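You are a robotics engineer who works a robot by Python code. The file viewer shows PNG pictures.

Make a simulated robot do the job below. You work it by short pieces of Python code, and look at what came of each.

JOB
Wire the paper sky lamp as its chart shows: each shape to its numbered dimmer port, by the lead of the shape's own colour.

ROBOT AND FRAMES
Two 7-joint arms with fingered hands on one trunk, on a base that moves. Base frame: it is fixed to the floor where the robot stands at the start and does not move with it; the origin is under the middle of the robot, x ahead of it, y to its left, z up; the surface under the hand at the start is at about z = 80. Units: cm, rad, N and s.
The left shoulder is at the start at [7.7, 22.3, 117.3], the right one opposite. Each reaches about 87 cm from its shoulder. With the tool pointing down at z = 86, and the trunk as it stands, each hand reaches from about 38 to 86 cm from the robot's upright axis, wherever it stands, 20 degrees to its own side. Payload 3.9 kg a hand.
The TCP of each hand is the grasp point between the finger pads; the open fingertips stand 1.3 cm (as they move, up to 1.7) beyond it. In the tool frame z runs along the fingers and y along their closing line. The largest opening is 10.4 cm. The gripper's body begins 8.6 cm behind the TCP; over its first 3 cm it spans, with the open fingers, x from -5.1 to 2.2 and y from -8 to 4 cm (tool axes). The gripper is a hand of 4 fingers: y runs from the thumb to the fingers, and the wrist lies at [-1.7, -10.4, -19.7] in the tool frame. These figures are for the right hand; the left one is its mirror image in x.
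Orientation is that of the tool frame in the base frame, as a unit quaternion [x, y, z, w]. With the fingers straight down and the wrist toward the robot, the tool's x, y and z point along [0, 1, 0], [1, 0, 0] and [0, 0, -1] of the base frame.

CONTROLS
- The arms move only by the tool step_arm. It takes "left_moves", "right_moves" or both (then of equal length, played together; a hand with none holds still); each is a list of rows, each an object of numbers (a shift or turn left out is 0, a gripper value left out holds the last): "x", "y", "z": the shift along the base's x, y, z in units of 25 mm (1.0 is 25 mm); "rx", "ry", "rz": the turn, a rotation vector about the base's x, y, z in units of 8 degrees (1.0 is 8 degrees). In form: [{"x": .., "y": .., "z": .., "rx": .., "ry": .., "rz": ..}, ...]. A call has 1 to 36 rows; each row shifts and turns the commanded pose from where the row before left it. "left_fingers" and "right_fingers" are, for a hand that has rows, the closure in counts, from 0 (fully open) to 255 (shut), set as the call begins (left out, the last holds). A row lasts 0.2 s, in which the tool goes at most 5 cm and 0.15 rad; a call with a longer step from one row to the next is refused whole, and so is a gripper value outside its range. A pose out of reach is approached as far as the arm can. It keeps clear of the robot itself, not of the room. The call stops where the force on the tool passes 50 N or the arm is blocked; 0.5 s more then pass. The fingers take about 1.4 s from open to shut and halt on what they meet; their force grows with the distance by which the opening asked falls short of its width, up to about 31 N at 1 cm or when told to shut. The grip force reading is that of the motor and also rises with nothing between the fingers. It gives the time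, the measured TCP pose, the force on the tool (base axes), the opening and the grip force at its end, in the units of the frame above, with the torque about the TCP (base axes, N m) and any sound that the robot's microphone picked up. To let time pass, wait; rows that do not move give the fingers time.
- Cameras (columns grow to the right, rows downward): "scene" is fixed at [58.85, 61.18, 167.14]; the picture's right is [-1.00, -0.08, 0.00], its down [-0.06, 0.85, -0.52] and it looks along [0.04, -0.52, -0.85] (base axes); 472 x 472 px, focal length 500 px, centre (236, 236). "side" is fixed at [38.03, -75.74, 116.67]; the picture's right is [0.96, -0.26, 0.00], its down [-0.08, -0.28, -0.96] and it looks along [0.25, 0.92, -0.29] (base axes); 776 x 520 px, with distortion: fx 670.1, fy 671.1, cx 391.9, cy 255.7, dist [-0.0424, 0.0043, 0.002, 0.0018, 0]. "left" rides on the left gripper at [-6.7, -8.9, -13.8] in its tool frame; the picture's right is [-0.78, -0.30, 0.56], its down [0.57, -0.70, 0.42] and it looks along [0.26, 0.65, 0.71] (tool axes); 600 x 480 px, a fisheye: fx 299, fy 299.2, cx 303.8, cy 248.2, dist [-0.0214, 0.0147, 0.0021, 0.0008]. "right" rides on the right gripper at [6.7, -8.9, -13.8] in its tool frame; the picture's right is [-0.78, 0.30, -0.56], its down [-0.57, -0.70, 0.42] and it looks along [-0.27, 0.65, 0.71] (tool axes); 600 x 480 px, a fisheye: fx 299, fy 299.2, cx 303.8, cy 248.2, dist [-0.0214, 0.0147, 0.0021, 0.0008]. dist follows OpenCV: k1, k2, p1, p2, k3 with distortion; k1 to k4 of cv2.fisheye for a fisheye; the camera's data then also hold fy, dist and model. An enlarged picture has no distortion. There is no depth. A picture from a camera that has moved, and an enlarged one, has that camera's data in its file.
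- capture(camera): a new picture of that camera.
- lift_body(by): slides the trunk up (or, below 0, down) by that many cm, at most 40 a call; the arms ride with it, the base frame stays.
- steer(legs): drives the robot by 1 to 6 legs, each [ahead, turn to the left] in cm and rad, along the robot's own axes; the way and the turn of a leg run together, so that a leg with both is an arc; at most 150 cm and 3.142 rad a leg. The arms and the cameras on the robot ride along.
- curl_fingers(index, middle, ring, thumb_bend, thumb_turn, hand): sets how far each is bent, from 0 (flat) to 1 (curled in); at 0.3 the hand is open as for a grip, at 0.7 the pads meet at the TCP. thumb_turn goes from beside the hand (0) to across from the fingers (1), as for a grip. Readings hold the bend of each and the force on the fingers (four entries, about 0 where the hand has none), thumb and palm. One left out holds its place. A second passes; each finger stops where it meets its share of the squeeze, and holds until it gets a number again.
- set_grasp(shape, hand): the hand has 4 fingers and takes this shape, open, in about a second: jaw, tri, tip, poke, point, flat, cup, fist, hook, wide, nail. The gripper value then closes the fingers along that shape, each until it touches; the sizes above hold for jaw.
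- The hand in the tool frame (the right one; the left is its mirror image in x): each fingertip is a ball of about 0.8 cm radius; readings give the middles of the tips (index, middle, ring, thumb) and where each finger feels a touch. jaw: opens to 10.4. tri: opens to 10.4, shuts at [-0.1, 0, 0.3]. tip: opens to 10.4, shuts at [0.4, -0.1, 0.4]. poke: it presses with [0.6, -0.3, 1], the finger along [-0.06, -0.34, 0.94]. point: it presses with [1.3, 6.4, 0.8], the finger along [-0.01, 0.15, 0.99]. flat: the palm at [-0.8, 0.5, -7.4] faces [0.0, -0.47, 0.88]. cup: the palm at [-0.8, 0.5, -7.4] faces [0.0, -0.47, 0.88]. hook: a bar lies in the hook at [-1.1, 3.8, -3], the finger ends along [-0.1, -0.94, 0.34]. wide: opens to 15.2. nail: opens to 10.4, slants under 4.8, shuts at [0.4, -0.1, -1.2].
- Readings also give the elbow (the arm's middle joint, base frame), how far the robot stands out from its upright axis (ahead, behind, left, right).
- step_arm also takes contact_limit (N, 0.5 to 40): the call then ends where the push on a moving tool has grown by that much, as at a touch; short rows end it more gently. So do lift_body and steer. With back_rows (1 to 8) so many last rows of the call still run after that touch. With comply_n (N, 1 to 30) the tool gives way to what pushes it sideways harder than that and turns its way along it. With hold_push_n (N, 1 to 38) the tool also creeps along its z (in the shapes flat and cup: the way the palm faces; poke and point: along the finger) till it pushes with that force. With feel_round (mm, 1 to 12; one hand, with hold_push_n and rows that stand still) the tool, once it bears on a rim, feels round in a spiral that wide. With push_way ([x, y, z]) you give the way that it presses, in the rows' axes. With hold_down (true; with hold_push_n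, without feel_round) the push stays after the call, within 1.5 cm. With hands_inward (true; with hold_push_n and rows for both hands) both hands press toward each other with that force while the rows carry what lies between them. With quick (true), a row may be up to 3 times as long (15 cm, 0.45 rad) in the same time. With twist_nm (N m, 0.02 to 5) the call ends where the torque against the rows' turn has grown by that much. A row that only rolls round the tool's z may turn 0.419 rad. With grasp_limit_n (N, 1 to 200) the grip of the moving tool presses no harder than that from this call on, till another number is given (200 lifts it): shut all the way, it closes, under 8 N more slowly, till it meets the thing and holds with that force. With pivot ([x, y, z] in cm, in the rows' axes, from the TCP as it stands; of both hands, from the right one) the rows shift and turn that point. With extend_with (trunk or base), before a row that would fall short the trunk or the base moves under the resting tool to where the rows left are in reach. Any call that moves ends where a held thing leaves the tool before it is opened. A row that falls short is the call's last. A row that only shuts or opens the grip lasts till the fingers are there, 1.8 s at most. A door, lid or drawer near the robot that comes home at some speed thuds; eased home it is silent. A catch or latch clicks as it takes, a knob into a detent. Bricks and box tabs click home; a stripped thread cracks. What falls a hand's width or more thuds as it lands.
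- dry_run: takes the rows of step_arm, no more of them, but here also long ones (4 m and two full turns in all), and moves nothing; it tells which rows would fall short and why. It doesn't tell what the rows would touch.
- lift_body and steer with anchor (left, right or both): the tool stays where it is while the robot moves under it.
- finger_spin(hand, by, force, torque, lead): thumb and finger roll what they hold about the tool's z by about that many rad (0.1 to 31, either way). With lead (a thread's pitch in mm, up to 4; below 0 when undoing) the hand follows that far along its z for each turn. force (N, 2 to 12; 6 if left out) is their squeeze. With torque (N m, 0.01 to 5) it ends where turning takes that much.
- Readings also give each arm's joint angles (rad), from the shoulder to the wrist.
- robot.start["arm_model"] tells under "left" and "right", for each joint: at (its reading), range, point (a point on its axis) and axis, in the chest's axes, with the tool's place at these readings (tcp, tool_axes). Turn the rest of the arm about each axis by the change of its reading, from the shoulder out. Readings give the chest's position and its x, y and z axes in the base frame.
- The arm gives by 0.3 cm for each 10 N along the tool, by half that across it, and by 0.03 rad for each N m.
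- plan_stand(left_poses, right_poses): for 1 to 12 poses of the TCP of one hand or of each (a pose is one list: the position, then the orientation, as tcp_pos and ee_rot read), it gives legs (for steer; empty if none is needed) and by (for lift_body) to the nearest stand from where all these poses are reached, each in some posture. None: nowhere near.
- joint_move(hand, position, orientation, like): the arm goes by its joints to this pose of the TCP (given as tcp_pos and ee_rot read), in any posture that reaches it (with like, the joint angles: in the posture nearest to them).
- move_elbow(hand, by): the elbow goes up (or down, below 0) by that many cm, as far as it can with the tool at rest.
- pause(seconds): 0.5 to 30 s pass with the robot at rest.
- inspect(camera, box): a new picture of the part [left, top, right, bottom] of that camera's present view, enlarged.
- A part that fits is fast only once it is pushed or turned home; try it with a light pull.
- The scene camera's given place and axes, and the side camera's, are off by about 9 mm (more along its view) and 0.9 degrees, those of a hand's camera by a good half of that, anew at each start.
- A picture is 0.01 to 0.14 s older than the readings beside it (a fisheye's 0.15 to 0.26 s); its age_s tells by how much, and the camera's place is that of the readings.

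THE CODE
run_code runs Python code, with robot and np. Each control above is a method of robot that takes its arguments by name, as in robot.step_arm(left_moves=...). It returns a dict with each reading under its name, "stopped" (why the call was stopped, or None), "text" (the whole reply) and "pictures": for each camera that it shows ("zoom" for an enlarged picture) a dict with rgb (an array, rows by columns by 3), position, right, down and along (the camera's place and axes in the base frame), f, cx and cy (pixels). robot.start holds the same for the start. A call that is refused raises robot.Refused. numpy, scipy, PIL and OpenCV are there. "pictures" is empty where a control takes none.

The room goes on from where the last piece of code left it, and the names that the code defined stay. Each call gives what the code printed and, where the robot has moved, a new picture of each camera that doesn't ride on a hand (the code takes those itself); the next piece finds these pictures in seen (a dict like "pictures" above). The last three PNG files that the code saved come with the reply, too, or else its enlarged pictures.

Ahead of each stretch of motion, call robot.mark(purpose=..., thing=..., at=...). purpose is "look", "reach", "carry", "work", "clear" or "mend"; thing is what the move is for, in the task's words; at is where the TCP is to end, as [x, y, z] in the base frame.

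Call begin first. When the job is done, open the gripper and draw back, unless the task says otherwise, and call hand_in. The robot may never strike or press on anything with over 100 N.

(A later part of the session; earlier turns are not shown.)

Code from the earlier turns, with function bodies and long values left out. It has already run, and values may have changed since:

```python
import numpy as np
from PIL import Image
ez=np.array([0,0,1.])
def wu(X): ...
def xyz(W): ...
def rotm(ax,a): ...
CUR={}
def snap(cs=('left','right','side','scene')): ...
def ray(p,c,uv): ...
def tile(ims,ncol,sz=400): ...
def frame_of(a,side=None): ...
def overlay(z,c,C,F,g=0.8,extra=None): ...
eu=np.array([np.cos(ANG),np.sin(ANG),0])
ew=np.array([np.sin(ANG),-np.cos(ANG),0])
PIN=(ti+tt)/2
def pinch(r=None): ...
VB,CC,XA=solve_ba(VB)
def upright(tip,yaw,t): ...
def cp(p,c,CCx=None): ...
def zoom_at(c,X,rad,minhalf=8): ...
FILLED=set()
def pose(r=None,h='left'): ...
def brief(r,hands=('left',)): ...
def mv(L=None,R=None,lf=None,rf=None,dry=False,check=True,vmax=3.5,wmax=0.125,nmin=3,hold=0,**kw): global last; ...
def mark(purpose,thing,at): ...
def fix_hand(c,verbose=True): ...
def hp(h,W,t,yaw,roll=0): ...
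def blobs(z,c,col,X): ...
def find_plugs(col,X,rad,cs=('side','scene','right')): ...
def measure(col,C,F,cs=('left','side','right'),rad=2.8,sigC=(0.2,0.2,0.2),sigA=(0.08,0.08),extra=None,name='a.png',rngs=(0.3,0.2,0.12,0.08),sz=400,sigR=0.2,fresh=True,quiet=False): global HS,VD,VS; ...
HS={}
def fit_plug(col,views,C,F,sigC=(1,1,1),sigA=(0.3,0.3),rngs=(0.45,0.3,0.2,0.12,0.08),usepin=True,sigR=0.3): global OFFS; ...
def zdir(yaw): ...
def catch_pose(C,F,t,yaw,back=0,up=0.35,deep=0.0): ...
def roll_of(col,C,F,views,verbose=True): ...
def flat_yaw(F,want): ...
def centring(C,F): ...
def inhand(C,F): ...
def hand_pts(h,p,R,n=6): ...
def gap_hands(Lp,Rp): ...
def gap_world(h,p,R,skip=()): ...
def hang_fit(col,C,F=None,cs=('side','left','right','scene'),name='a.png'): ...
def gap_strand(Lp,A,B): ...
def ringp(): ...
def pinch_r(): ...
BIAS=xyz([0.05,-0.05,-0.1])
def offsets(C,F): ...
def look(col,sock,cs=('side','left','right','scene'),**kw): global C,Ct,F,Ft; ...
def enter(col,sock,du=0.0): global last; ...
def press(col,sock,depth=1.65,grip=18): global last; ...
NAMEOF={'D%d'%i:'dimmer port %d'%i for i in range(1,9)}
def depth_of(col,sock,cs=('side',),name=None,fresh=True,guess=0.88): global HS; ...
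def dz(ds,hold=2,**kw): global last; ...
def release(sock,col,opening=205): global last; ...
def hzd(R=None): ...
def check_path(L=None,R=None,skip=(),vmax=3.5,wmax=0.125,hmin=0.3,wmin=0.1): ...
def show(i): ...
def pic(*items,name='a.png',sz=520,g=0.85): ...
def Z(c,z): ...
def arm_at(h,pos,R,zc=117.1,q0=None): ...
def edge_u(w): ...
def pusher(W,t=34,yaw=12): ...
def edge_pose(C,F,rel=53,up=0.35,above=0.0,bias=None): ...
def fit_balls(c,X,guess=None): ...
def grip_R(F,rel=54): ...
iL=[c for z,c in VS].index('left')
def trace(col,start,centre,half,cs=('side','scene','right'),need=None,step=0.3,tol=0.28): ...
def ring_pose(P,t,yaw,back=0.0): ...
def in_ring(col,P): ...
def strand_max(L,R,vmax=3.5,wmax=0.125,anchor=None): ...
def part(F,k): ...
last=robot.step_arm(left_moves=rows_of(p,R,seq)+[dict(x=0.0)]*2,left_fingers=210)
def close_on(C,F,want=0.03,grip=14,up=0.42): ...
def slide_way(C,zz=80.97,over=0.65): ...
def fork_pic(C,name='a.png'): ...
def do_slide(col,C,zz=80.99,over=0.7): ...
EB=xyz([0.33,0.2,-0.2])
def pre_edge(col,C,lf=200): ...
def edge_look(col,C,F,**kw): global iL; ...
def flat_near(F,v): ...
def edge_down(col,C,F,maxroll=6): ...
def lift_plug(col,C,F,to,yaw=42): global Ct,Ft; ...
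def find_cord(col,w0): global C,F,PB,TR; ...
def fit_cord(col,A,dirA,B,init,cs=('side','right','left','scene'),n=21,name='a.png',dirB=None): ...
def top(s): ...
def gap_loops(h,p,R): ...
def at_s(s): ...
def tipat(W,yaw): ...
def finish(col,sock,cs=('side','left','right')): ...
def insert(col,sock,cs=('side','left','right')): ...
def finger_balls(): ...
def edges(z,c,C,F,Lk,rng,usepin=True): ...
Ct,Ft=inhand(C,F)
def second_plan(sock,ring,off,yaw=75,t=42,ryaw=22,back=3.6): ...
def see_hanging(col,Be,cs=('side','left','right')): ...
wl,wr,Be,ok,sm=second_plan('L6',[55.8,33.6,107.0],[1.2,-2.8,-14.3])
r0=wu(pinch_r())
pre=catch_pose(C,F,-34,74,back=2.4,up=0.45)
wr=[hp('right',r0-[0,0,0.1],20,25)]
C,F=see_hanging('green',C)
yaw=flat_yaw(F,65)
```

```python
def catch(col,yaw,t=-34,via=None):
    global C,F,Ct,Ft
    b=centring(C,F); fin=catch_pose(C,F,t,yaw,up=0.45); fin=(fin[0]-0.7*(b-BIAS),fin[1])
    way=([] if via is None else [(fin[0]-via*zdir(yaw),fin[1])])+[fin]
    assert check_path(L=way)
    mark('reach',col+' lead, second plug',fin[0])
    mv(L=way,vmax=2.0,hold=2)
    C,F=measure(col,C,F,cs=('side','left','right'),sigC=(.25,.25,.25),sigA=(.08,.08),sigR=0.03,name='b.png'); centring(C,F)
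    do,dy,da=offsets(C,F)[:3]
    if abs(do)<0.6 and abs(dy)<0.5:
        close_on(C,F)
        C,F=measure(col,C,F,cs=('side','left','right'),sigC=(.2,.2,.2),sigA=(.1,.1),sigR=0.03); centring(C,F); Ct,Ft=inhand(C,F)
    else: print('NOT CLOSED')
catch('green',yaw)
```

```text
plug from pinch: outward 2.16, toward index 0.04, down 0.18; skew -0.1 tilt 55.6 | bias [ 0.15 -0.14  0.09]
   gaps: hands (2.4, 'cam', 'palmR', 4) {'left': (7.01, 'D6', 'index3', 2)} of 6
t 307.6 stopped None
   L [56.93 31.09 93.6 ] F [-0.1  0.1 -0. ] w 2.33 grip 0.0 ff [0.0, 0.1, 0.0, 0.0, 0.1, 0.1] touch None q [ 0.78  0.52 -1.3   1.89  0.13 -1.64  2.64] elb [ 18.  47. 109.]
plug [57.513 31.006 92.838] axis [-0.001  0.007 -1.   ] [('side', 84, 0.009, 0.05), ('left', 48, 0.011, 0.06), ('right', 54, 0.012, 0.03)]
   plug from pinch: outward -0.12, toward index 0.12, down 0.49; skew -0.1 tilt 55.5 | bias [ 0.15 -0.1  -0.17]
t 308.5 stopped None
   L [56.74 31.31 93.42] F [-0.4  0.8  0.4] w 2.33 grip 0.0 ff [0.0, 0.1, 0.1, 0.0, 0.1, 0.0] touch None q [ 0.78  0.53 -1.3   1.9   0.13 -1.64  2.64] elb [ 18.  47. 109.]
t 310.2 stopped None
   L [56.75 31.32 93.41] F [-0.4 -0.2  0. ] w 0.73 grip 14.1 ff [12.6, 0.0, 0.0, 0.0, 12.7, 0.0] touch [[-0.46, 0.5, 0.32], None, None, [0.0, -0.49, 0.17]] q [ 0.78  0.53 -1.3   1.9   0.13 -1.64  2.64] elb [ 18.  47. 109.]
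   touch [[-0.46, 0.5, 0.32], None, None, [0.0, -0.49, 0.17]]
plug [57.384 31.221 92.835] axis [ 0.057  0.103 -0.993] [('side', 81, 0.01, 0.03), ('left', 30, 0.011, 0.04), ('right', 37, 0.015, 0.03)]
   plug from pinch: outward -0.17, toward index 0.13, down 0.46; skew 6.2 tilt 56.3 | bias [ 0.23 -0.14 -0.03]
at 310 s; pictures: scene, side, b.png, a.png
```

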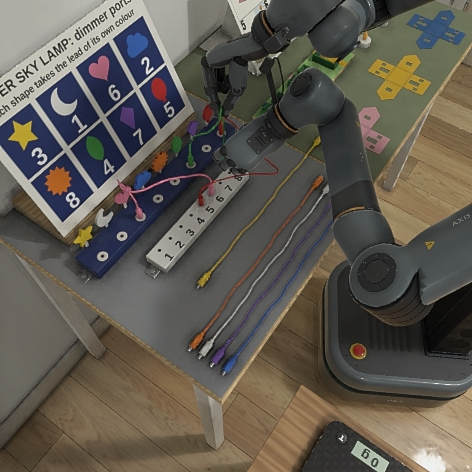

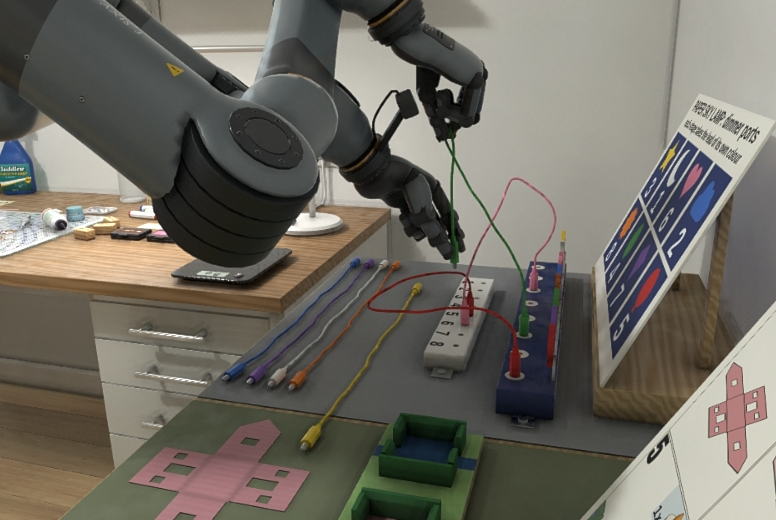

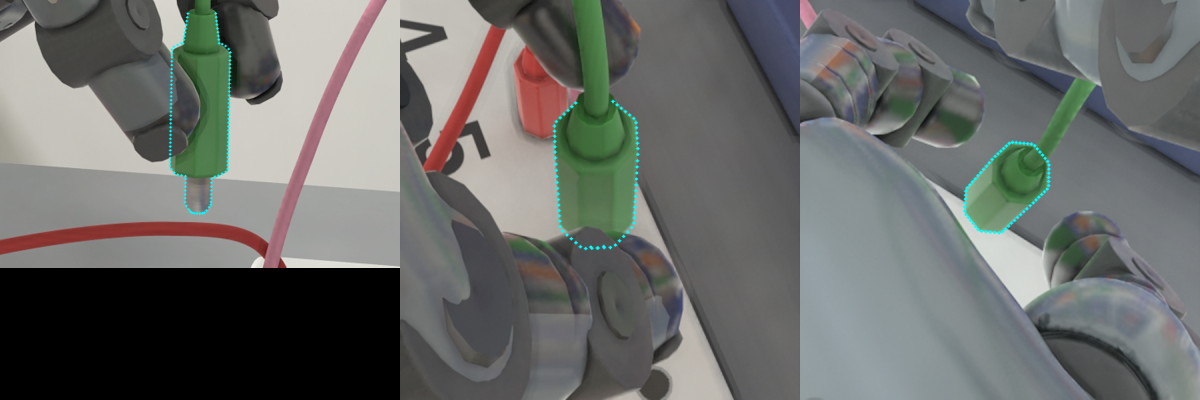

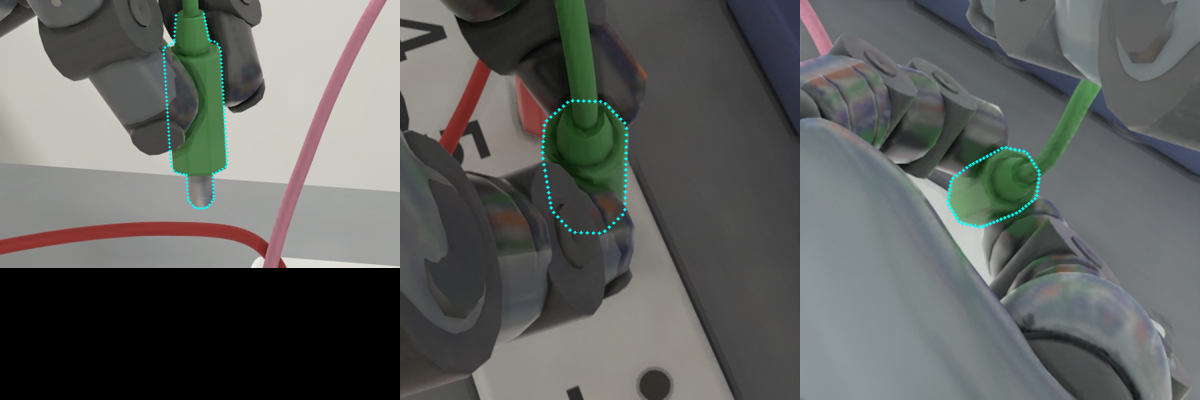

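```python
def let_cord_go(col,rise=7.0,shift=(0,0)):
    pr,Rr=pose(None,'right'); up=(pr+xyz([shift[0],shift[1],rise]),Rr)
    mark('clear',col+' lead, cord',up[0])
    mv(R=[(pr-[0,0,0.2],Rr,3),up+(3,)],rf=110,hold=1,nmin=7); brief(last)
    snap(); X=(pinch()+pr)/2+3*ew
    pic(('side',X,14),('scene',X,14),name='a.png',sz=560)
let_cord_go('green',shift=(1,-1))
```

```text
t 313.2 stopped None
   R [ 56.7   32.29 114.25] F [-0.1  0.2  0. ] w 5.85 grip 0.1 ff [0.0, 0.0, 0.0, 0.0, 0.1, 0.1] touch None q [ 0.84  0.44 -0.65  2.1   0.44 -1.9   1.56] elb [ 51.  -4. 111.]
t 313.2 stopped None
   L [56.75 31.32 93.41] F [ 0.8 -0.2  0. ] w 0.64 grip 13.6 ff [12.8, 0.0, 0.0, 0.0, 12.8, 0.0] touch [[-0.59, 0.47, 0.29], None, None, [-0.18, -0.54, 0.35]] q [ 0.78  0.53 -1.3   1.9   0.13 -1.64  2.64] elb [ 18.  47. 109.]
at 313 s; pictures: scene, side, a.png
```

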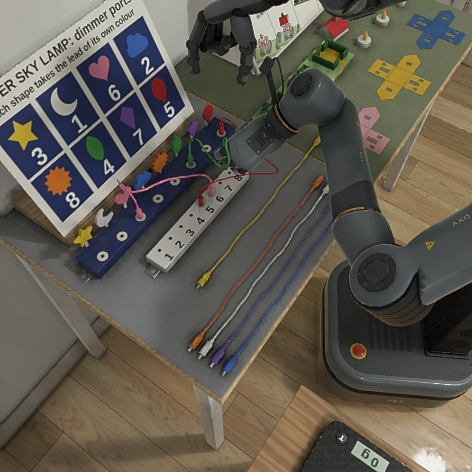

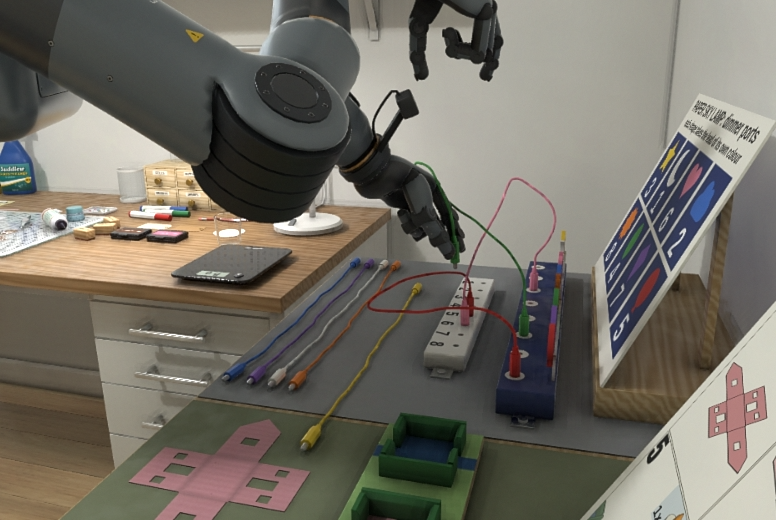

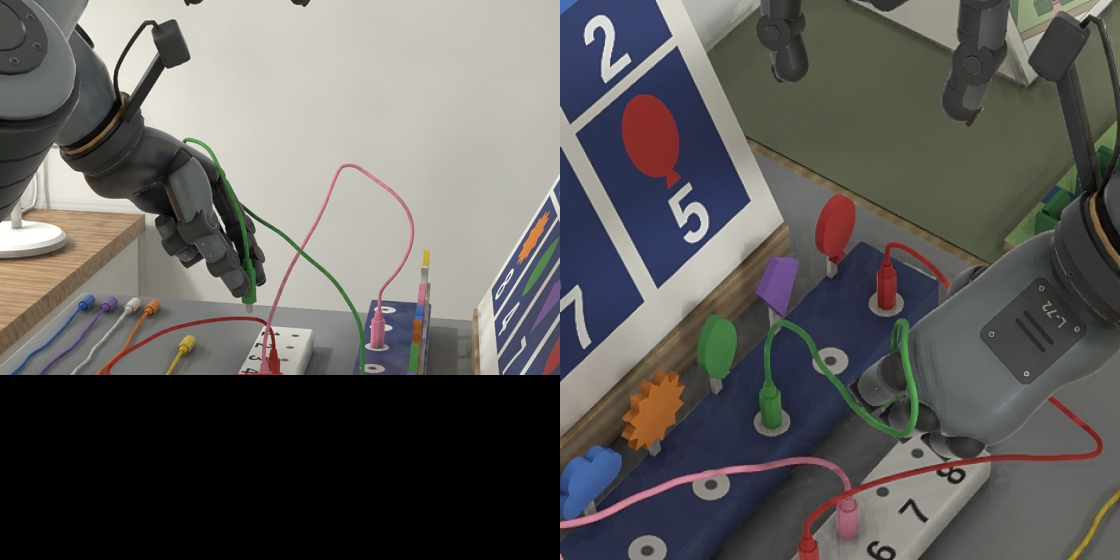

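```python
def to_port(col,sock,via,yaw=60,t=-33,cs=('side','left','right')):
    wl=[upright(xyz(W),y,t) for W,y in via]+[upright(XA[sock]+xyz([-1.0,0.25,1.6]),yaw,t),upright(XA[sock]+[0,0,0.5],yaw,t)]
    print('   seat',gap_world('left',*upright(XA[sock]-[0,0,0.92],yaw,t))[:2])
    assert check_path(L=wl)
    mark('carry',col+' plug to '+NAMEOF[sock],wl[-1][0])
    mv(L=wl,vmax=2.4,hold=2)
    look(col,sock,cs=cs,rngs=(0.4,0.3,0.2,0.12,0.08))
    pic(('side',XA[sock]+xyz([2,-4,10]),14),('scene',XA[sock]+xyz([2,-2,10]),16),name='b.png',sz=560)
to_port('green','D4',[([55.8,35,91.2],68),([55.2,40,88.5],62)])
```

```text
seat [(0.88, 'dimmer', 'index3'), (0.9, 'D5', 'thumb3')]
   gaps: hands (1.2, 'cam', 'thumb3', 4) {'left': (1.06, 'D5', 'thumb3', 13)} of 14
t 315.6 stopped None
   L [58.07 41.   85.55] F [-0.1 -0.2 -0.3] w 0.62 grip 14.2 ff [13.0, 0.0, 0.0, 0.0, 12.9, 0.0] touch [[-0.54, 0.5, 0.35], None, None, [-0.17, -0.67, 0.27]] q [ 0.71  0.71 -1.23  1.7   0.27 -1.12  2.37] elb [ 14.  51. 110.]
plug [58.834 40.804 84.86 ] axis [-0.033 -0.018 -0.999] [('side', 62, 0.004, 0.01), ('left', 31, 0.007, 0.05), ('right', 26, 0.004, 0.04)]
   plug from pinch: outward -0.09, toward index 0.14, down 0.47; skew 4.3 tilt 55.7 | bias [ 0.34 -0.08 -0.1 ]
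   tip - socket [ 0.12 -0.04  0.44] off square to the pads 3.4
at 316 s; pictures: scene, side, a.png, b.png
```

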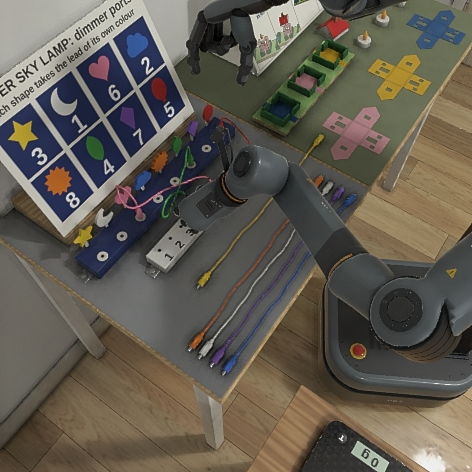

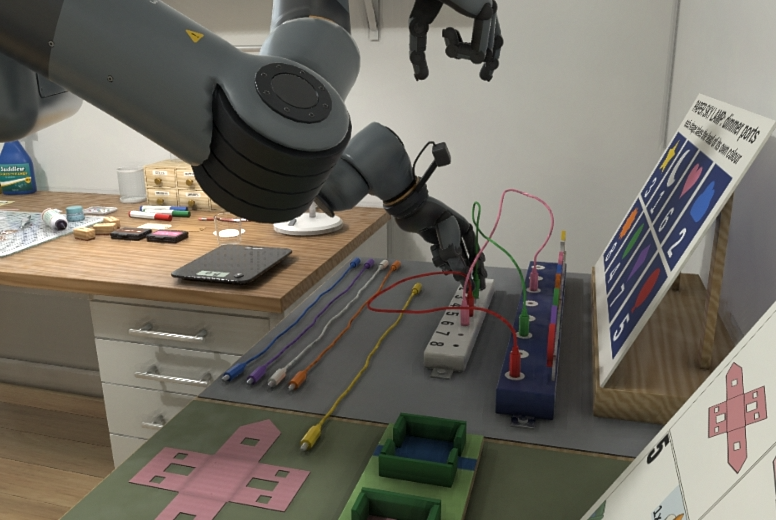

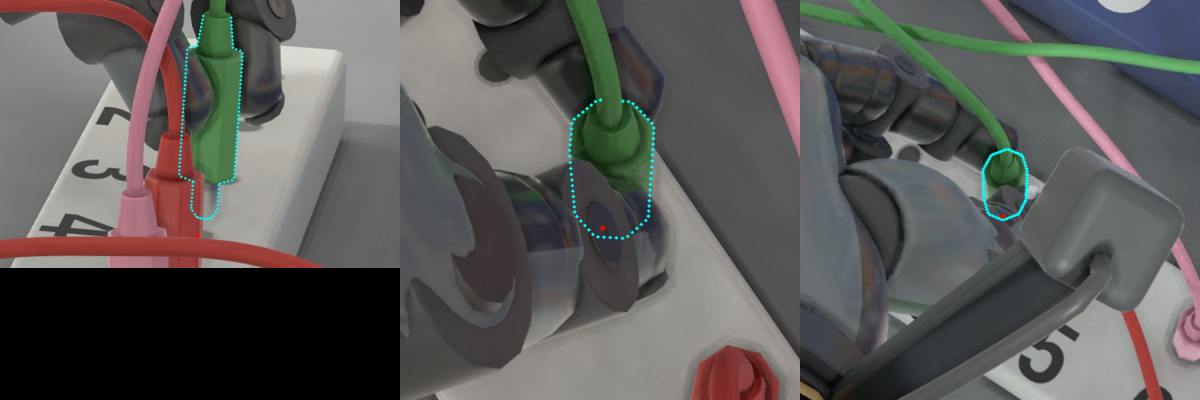

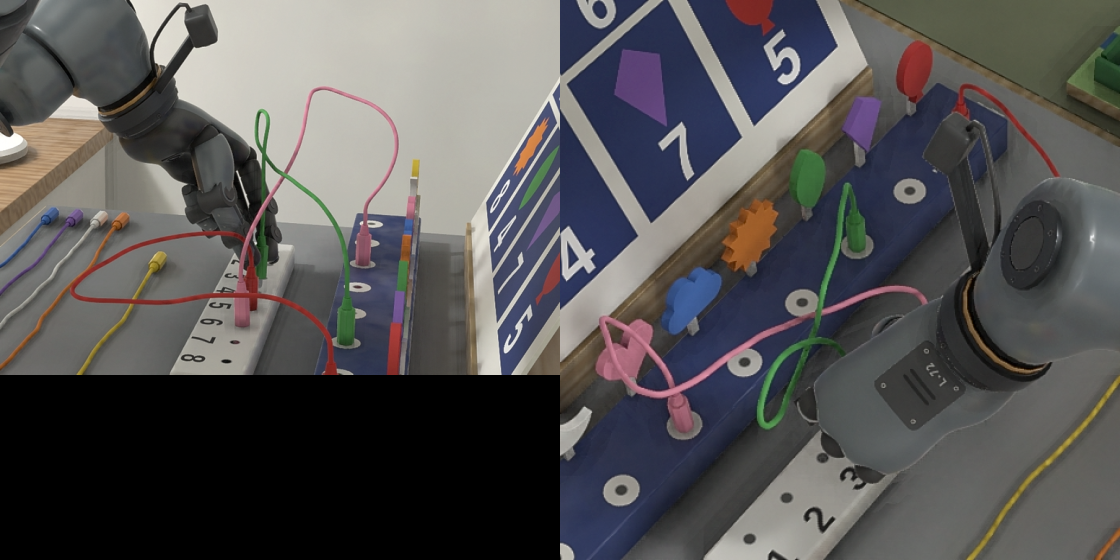

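```python
insert('green','D4')
```

```text
t 317.0 stopped None
   L [58.06 41.12 84.81] F [0.  0.6 1.9] w 0.62 grip 14.2 ff [13.4, 0.2, 0.0, 0.0, 13.3, 0.0] touch [[-0.6, 0.57, 0.37], None, None, [-0.19, -0.66, 0.33]] q [ 0.68  0.71 -1.24  1.69  0.19 -1.08  2.41] elb [ 13.  50. 109.]
plug [58.638 40.84  84.224] axis [-0.015  0.008 -1.   ] [('side', 58, 0.004, 0.02), ('left', 27, 0.008, 0.03), ('right', 25, 0.011, 0.02)]
   plug from pinch: outward -0.07, toward index 0.14, down 0.47; skew 4.2 tilt 54.4 | bias [ 0.12 -0.17 -0.02]
   tip - socket [-0.04  0.05 -0.2 ] off square to the pads 3.2
t 318.6 stopped None
   L [57.98 41.13 83.92] F [-0.3 -0.4 11.5] w 0.67 grip 18.5 ff [18.7, 0.0, 0.0, 0.1, 19.4, 0.0] touch [[-0.59, 0.54, 0.24], None, None, [-0.26, -0.56, 0.34]] q [ 0.67  0.7  -1.25  1.66  0.16 -1.06  2.42] elb [ 13.  50. 109.]
   > heard: snap
snap True depth 0.93
at 319 s; pictures: scene, side, a.png, b.png
```

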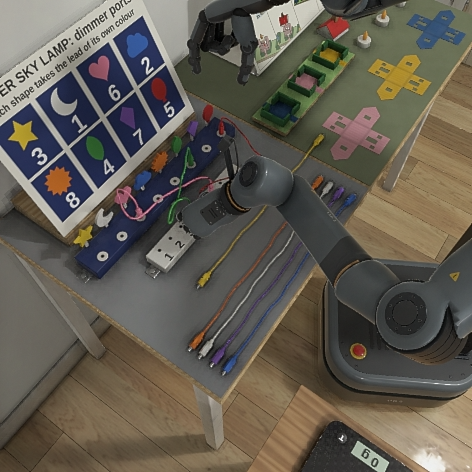

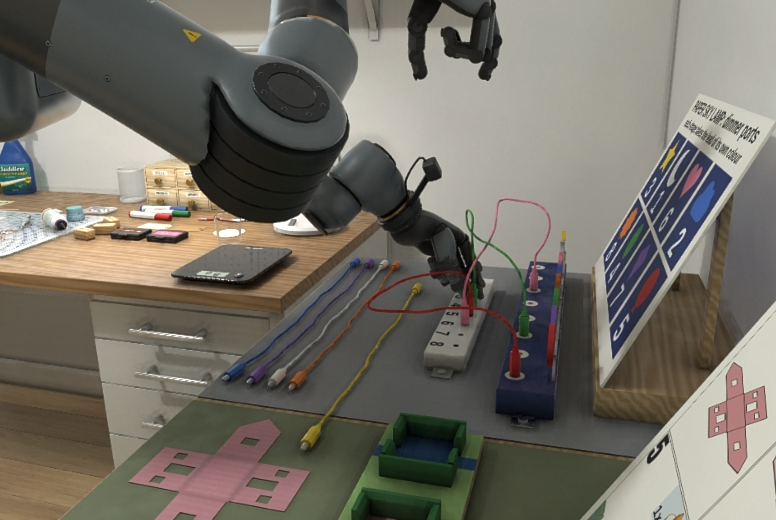

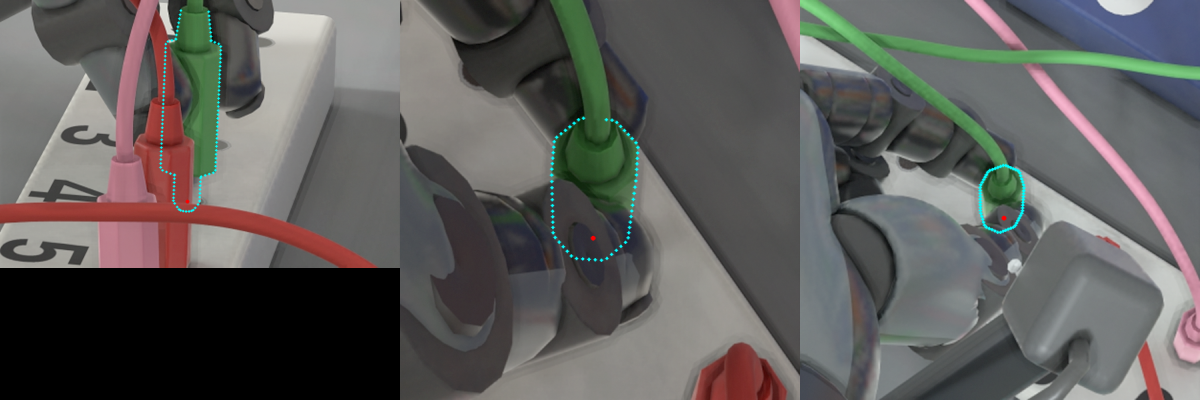

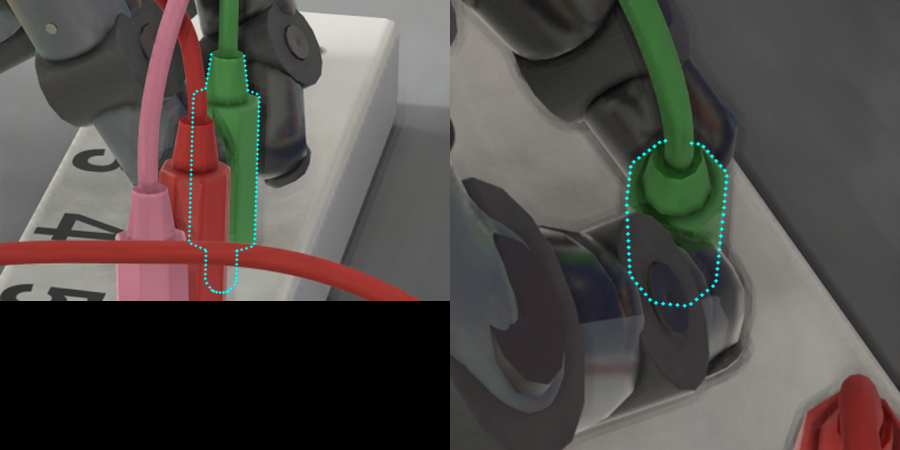

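```python
FILLED.add('D4')
Cy,Fy=measure('yellow',XA['yellowA'],frame_of(eu),cs=('side','scene'),sigC=(.3,.3,.02),sigA=(0.02,0.1),name='b.png')
release('D4','green',opening=208)
p,R=pose(); tg=(p-4.5*hzd()+0.5*eu+[0,0,1.0],R)
mark('clear','green plug in dimmer port 4',tg[0])
mv(L=[(p-2.2*hzd()+[0,0,0.1],R),tg],vmax=2.2,hold=1)
print(depth_of('green','D4',cs=('side','left')))
appr,endp=slide_way(Cy)
wl=[hp('left',[50.5,45,86.5],0,38)]+appr[:2]
assert check_path(L=wl); print(gap_loops('left',*wl[-1][:2]))
mark('reach','yellow lead, left plug',appr[-1][0])
mv(L=wl,lf=255,grasp_limit_n=3.0,hold=2); print(last['left_fingertips'])
fork_pic(Cy)
```

```text
plug [48.175 50.61  80.49 ] axis [0.006 1.    0.002] [('side', 65, 0.007, 0.0), ('scene', 117, 0.008, 0.0)]
t 319.7 stopped None
   L [57.83 41.06 84.02] F [ 1.   0.8 -0.7] w 1.86 grip 0.0 ff [0.0, 0.1, 0.0, 0.1, 0.0, 0.1] touch None q [ 0.67  0.7  -1.24  1.67  0.18 -1.07  2.41] elb [ 13.  50. 109.]
t 321.2 stopped None
   L [53.97 43.82 85.09] F [-0.1  0.5 -0.2] w 2.07 grip 0.0 ff [0.0, 0.0, 0.0, 0.0, 0.1, 0.0] touch None q [ 0.6   0.85 -1.21  1.81  0.18 -1.05  2.41] elb [  9.  52. 110.]
1.0
   gaps: hands (10.1, 'cam', 'thumb3', 6) {'left': (0.52, 'table', 'thumb3', 31)} of 32
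[(4.3, 'red', 'cam', 16), (9.5, 'pink', 'palmI', 6)]
t 325.2 stopped None
   L [48.05 47.41 81.99] F [-0.3 -0.2 -0.2] w 0.0 grip 3.1 ff [0.0, 0.0, 0.1, 0.0, 0.0, 0.0] touch None q [ 0.95  0.78 -1.77  1.73  0.01 -1.42  1.55] elb [ 16.  53. 115.]
[[-0.7, 0.05, 0.29], [1.08, -0.29, -5.0], [3.01, -0.62, -5.75], [0.1, -0.86, 0.38]]
   fork [48.23 47.37 81.38]
at 326 s; pictures: scene, side, b.png, a.png
```

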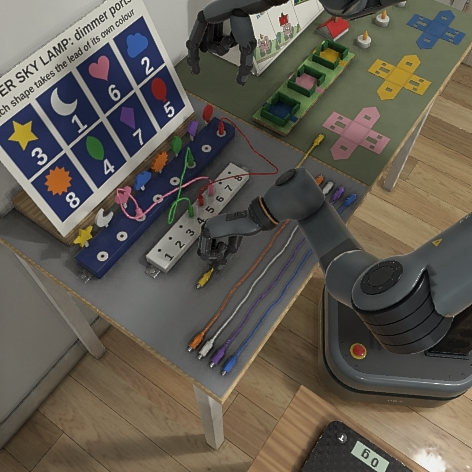

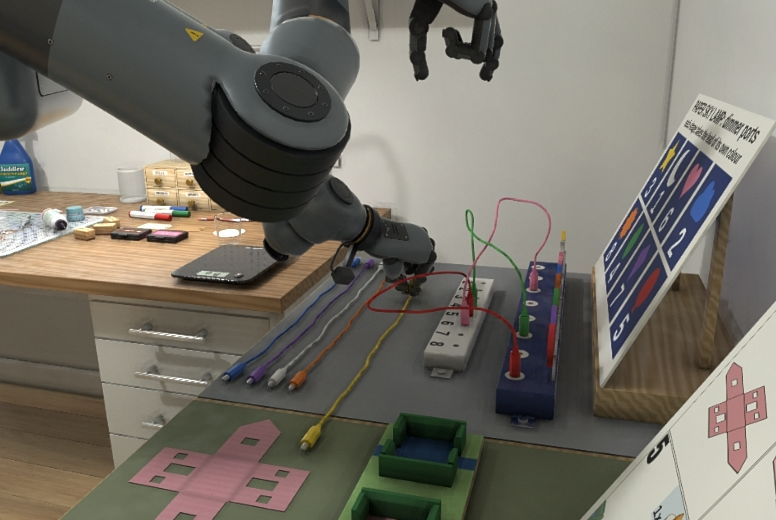

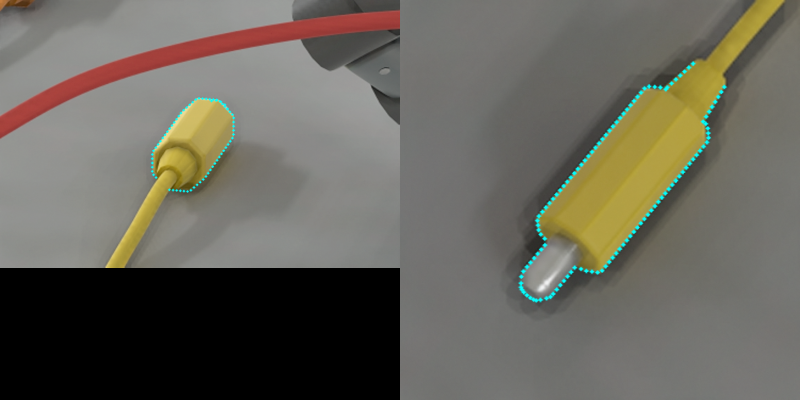

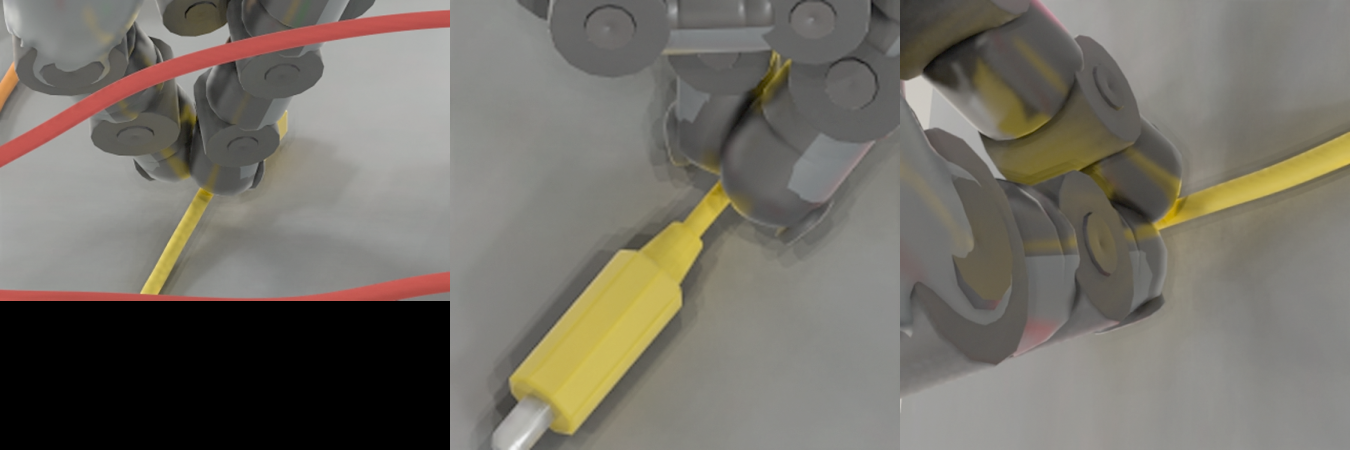

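```python
def do_slide(col,C,zz=80.99,over=0.72,R=None,speed=1.6):
    appr,endp=slide_way(C,zz,over); W=wu(C)
    d=edge_u(W[0])-W[1]+2; wl=[appr[2][:2]+(2.0,),endp+(max(4,d/speed),)]
    if R is not None: assert check_path(L=wl,R=R,wmin=-1,hmin=1.5)
    mark('work',col+' plug to the table edge',endp[0])
    mv(L=wl,R=R,rf=None if R is None else 175,hold=2)
    snap(('scene',)); z=zoom_at('scene',xyz([W[0],69.0,80.1]),4.0); bl=blobs(z,'scene',col,xyz([W[0],69.0,80.1])); print(len(bl))
    Ps=[(lambda o,dd:o+dd*(80.1-o[2])/dd[2])(*ray(z,'scene',b)) for b in bl]; P=min(Ps,key=lambda P:np.linalg.norm(P-xyz([W[0],69.1,80.1])))
    return measure(col,P,frame_of(eu*np.cos(.1)-ez*np.sin(.1)),cs=('scene',),sigC=(.3,.3,.05),sigA=(0.05,0.1),rad=3.5,rngs=(0.4,0.3,0.2,0.12,0.08),sz=500)
C,F=do_slide('yellow',Cy,R=[hp('right',[54,32,112],30,20),hp('right',[47.5,38,97],44,14)])
```

```text
gaps: hands (9.7, 'wrist', 'thumb3', 23) {'left': (0.19, 'table', 'thumb3', 7), 'right': (13.17, 'D6', 'ring1', 31)} of 32
t 329.6 stopped None
   L [47.97 66.08 81.59] F [0.4 0.3 0. ] w 0.0 grip 2.8 ff [0.0, 0.0, 0.1, 0.0, 0.1, 0.0] touch None q [ 0.98  0.98 -1.78  1.44 -0.01 -0.93  1.54] elb [ 12.  55. 118.]
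   R [47.41 37.54 97.05] F [-0.2  0.3 -0.2] w 3.18 grip 0.1 ff [0.1, 0.0, 0.1, 0.0, 0.0, 0.0] touch None q [ 0.38  0.36 -1.02  2.03 -0.13 -1.34  2.07] elb [ 41. -10. 101.]
1
plug [48.247 69.125 80.07 ] axis [ 0.063  0.998 -0.024] [('scene', 114, 0.003, 0.0)]
at 330 s; pictures: scene, side, a.png
```

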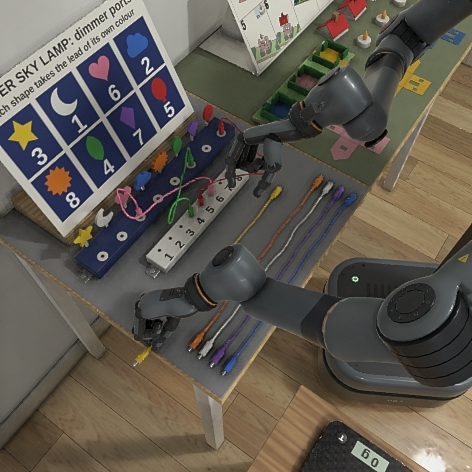

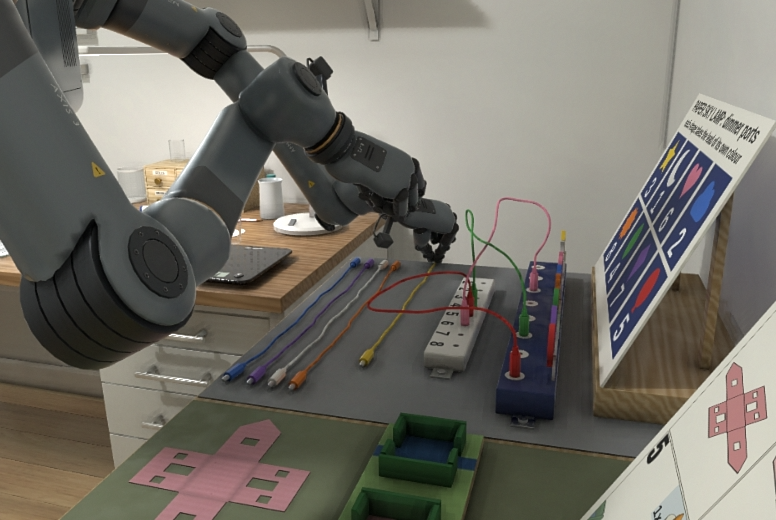

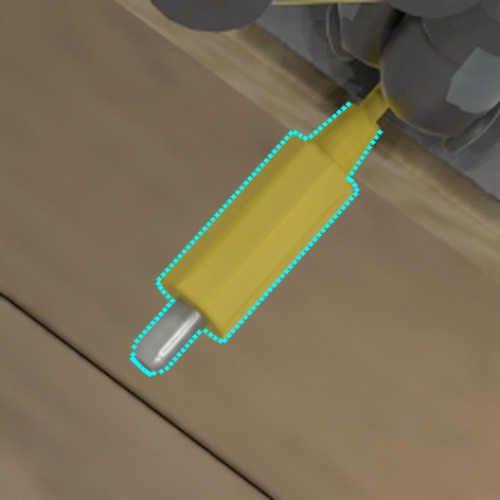

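```python
def pre_edge(col,C,lf=200):
    Fe=frame_of(eu*np.cos(.38)-ez*np.sin(.38)); Ce=C+xyz([-0.08,0.0,-0.6])
    p,R=pose(); tg=edge_pose(Ce,Fe,rel=55,above=0.6,bias=EB)
    mark('reach',col+' lead, left plug',edge_pose(Ce,Fe,rel=55,bias=EB)[0])
    mv(L=[(p+[0,0,0.35],R,2),(tg[0]*0.7+p*0.3+[0,0,0.35],tg[1],2),tg+(1.5,)],lf=lf,hold=2)
    C,F=edge_look(col,Ce,Fe,sigC=(.3,.2,.4),sigA=(0.25,0.1),rad=3.2,rngs=(0.5,0.4,0.3,0.2,0.12,0.08),name='c.png')
    return C,roll_of(col,C,F,VS)
def edge_close(col,C,F):
    do=offsets(C+OFFS[iL],F)[0]
    if abs(do-0.05)<0.18:
        p,R=pose(); ow=offsets(C,F)[3]
        mv(L=[(p+(do-0.05)*ow,R)],lf=255,grasp_limit_n=14,nmin=2,hold=2,check=False)
        return edge_look(col,C,F,sigC=(.15,.15,.15),sigA=(0.08,0.08),sigR=0.05,rad=2.8,name='b.png')
    print('NOT CLOSED'); return C,F
C,F=pre_edge('yellow',C)
do=offsets(C+OFFS[iL],F)[0]
if 0.1<do<1.3:
    C,F=edge_down('yellow',C,F); C,F=edge_close('yellow',C,F)
```

```text
t 333.1 stopped None
   L [47.93 68.97 80.86] F [-0.2  0.4 -0.2] w 2.46 grip 0.2 ff [0.0, 0.0, 0.1, 0.1, 0.0, 0.0] touch None q [ 0.93  1.05 -1.76  1.33 -0.25 -0.62  1.61] elb [ 10.  56. 119.]
plug [48.136 69.378 79.862] axis [-0.005  0.89  -0.455] [('scene', 64, 0.003, 0.03), ('left', 21, 0.004, 0.44), ('side', 14, 0.027, 0.02)]
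   plug from pinch: outward 0.66, toward index 0.10, down 0.71; skew -0.3 tilt 60.6 | bias [-0.08  0.04  0.04]
   by reading: outward 0.10, toward index -0.16, down 0.41
roll [('scene', 16.9, 0.73, 0.016), ('left', 24.9, 0.64, 0.092), ('side', 33.7, 0.77, 0.229)] -> turn -16.2
   roll -15.7 (0.84, 'table', 'index3')
t 334.3 stopped None
   L [47.91 68.85 80.38] F [ 0.4  0.3 -0.4] w 2.46 grip 0.1 ff [0.0, 0.0, 0.1, 0.0, 0.0, 0.1] touch None q [ 1.01  1.05 -1.83  1.33 -0.04 -0.49  1.46] elb [ 11.  56. 120.]
plug [48.154 69.373 79.864] axis [ 0.002  0.888 -0.461] [('scene', 66, 0.004, 0.01), ('left', 1, 0.002, 0.14), ('side', 16, 0.033, 0.01)]
   plug from pinch: outward -0.28, toward index 0.20, down 0.67; skew 0.3 tilt 55.3 | bias [-0.09  0.04  0.08]
   by reading: outward -0.38, toward index -0.11, down 0.33
NOT CLOSED
at 334 s; pictures: scene, side, c.png, a.png
```

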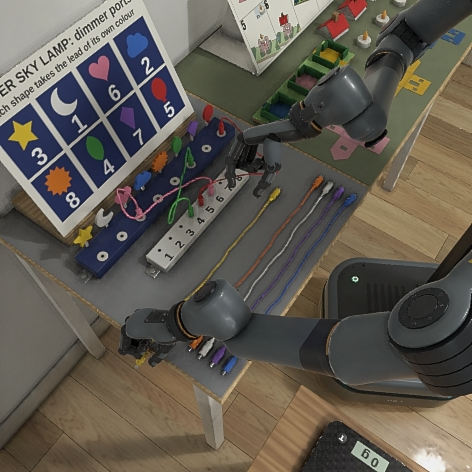

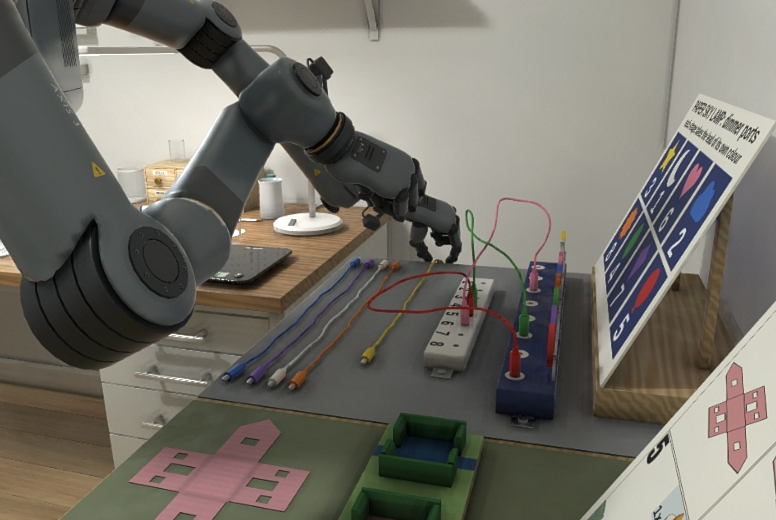

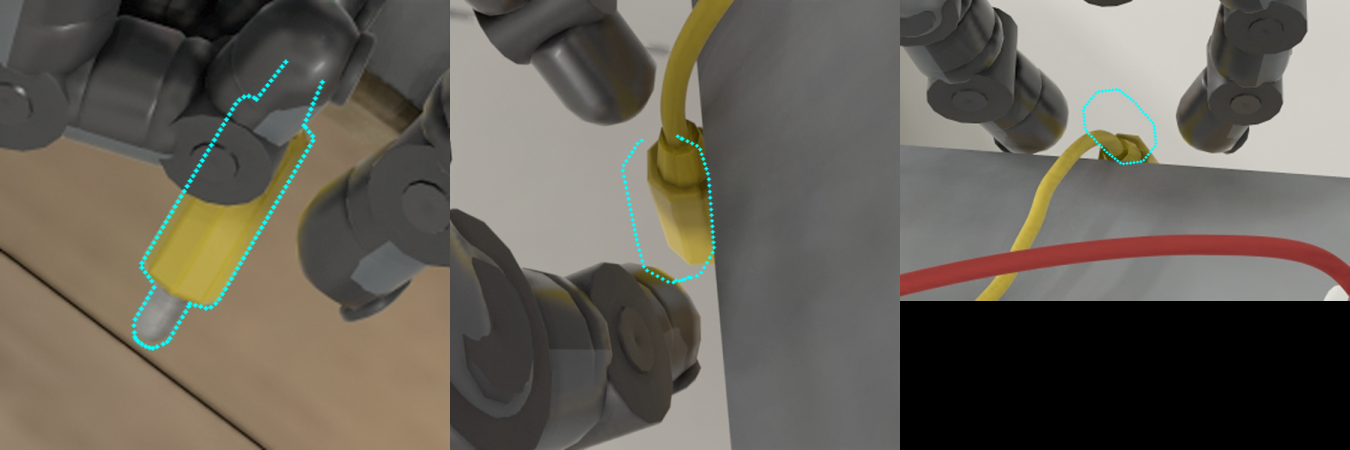

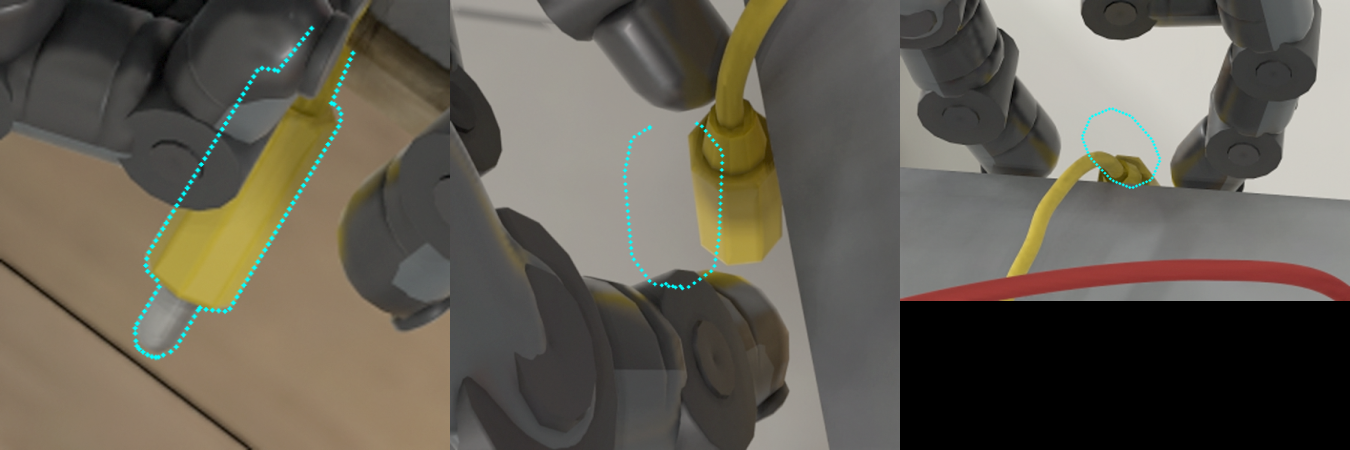

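```python
_edges1=edges
def edges(z,c,C,F,Lk,rng,usepin=True):
    M,N,Q,sc=_edges1(z,c,C,F,Lk,rng,usepin)
    if not len(M) or C[2]>80.45: return M,N,Q,sc
    o=wu(cp(z,c)[0]); X=wu(C+M@F.T); ue=edge_u(wu(C)[0])
    if o[1]>ue: return M,N,Q,sc
    k=(ue-o[1])/(X[:,1]-o[1]); hid=(X[:,1]>ue)&(o[2]+k*(X[:,2]-o[2])<80.1)
    return M[~hid],N[~hid],Q[~hid],sc
def edge_fit(col,C0,name='a.png'):
    """multi-start fit of a plug that hangs over the edge; C0 = a point on the scene camera's ray through it"""
    global VS,OFFS,iL,HS
    cs=('scene','left','side'); snap(cs); HS={'left':0.15}; o,_=cp(CUR['scene'],'scene'); d=C0-o
    vs=[(zoom_at(c,C0+d*(79.4-C0[2])/d[2],3.2),c) for c in cs]; best=None
    for zc,dr in ((79.9,.28),(79.5,.38),(79.1,.5),(78.7,.62)):
        Cs=C0+d*(zc-C0[2])/d[2]; Fs=frame_of(eu*np.cos(dr)-ez*np.sin(dr))
        Cc,Fc,info,E=fit_plug(col,vs,Cs,Fs,sigC=(.3,.25,.3),sigA=(.15,.1),sigR=0.15,rngs=(0.4,0.3,0.2,0.12,0.08))
        sc=sum(i[1]*np.exp(-(i[2] or 1)/0.04) for i in info)
        if best is None or sc>best[0]: best=(sc,Cc,Fc,info,OFFS)
    sc,C,F,info,OFFS=best; VS=vs; iL=1; print('plug',wu(C),'axis',wu(F[:,0]),info)
    Image.fromarray(tile([overlay(z,c,C+o_,F,0.7) for (z,c),o_ in zip(vs,OFFS)],3,450)).save(name)
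    centring(C+OFFS[1],F); p,R=pose(); m=p+R@PIN+EB; do,dy,da,ow,y,a=offsets(C+OFFS[1],F); print('   by reading: outward %.2f, toward index %.2f, down %.2f'%((C-m)@ow,(C-m)@y,(C-m)@a))
    return C,roll_of(col,C,F,VS)
C,F=edge_fit('yellow',C); print(wu(flat_near(F,ew)[:,1]))
```

```text
plug [48.481 69.239 78.884] axis [ 0.022  0.863 -0.505] [('scene', 63, 0.012, 0.01), ('left', 38, 0.002, 0.24), ('side', 16, 0.002, 0.01)]
   plug from pinch: outward 0.50, toward index 0.57, down 1.06; skew 1.8 tilt 58.1 | bias [-0.08  0.06  0.13]
   by reading: outward 0.48, toward index 0.31, down 0.70
roll [('scene', 4.5, 0.71, 0.021), ('left', 4.6, 0.78, 0.086), ('side', 22.5, 0.0, 0.0)] -> turn 4.5
[ 0.995 -0.069 -0.074]
at 334 s; pictures: a.png
```

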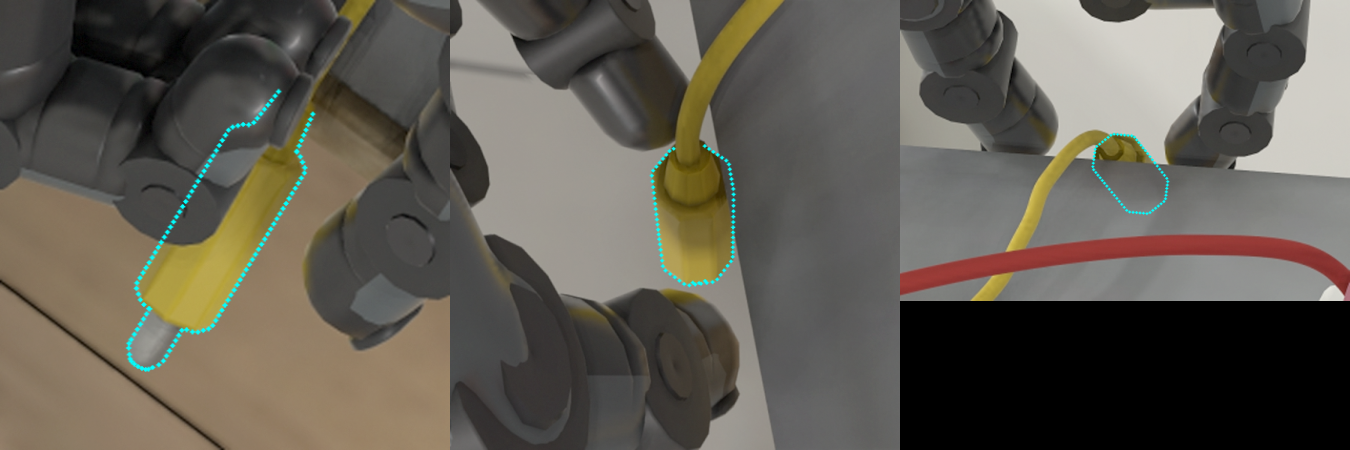

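```python
C,F=edge_down('yellow',C,F); C,F=edge_close('yellow',C,F)
```

```text
roll -4.3 (0.59, 'table', 'index2')
t 335.4 stopped None
   L [48.07 68.77 79.82] F [-0.6  0.1  0.1] w 2.46 grip 0.1 ff [0.1, 0.0, 0.0, 0.0, 0.0, 0.0] touch None q [ 0.99  1.05 -1.8   1.29 -0.04 -0.39  1.46] elb [ 11.  56. 120.]
plug [48.486 69.233 78.869] axis [ 0.026  0.859 -0.511] [('scene', 60, 0.011, 0.01), ('left', 37, 0.003, 0.12), ('side', 16, 0.005, 0.01)]
   plug from pinch: outward 0.04, toward index 0.29, down 0.67; skew 0.4 tilt 55.4 | bias [0.12 0.2  0.02]
   by reading: outward -0.02, toward index 0.09, down 0.51
t 337.6 stopped None
   L [48.07 68.78 79.81] F [0.  0.  0.1] w 0.87 grip 13.4 ff [12.4, 0.0, 0.0, 0.0, 12.4, 0.1] touch [[-0.53, 0.33, 0.36], None, None, [-0.12, -0.75, 0.26]] q [ 0.99  1.05 -1.8   1.29 -0.04 -0.4   1.46] elb [ 11.  56. 120.]
plug [48.219 69.251 78.938] axis [ 0.128  0.822 -0.555] [('scene', 28, 0.006, 0.01), ('left', 12, 0.019, 0.11), ('side', 8, 0.01, 0.01)]
   plug from pinch: outward 0.10, toward index 0.13, down 0.61; skew 6.6 tilt 57.6 | bias [0.12 0.16 0.03]
   by reading: outward -0.09, toward index -0.18, down 0.44
at 338 s; pictures: scene, side, a.png, b.png
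```

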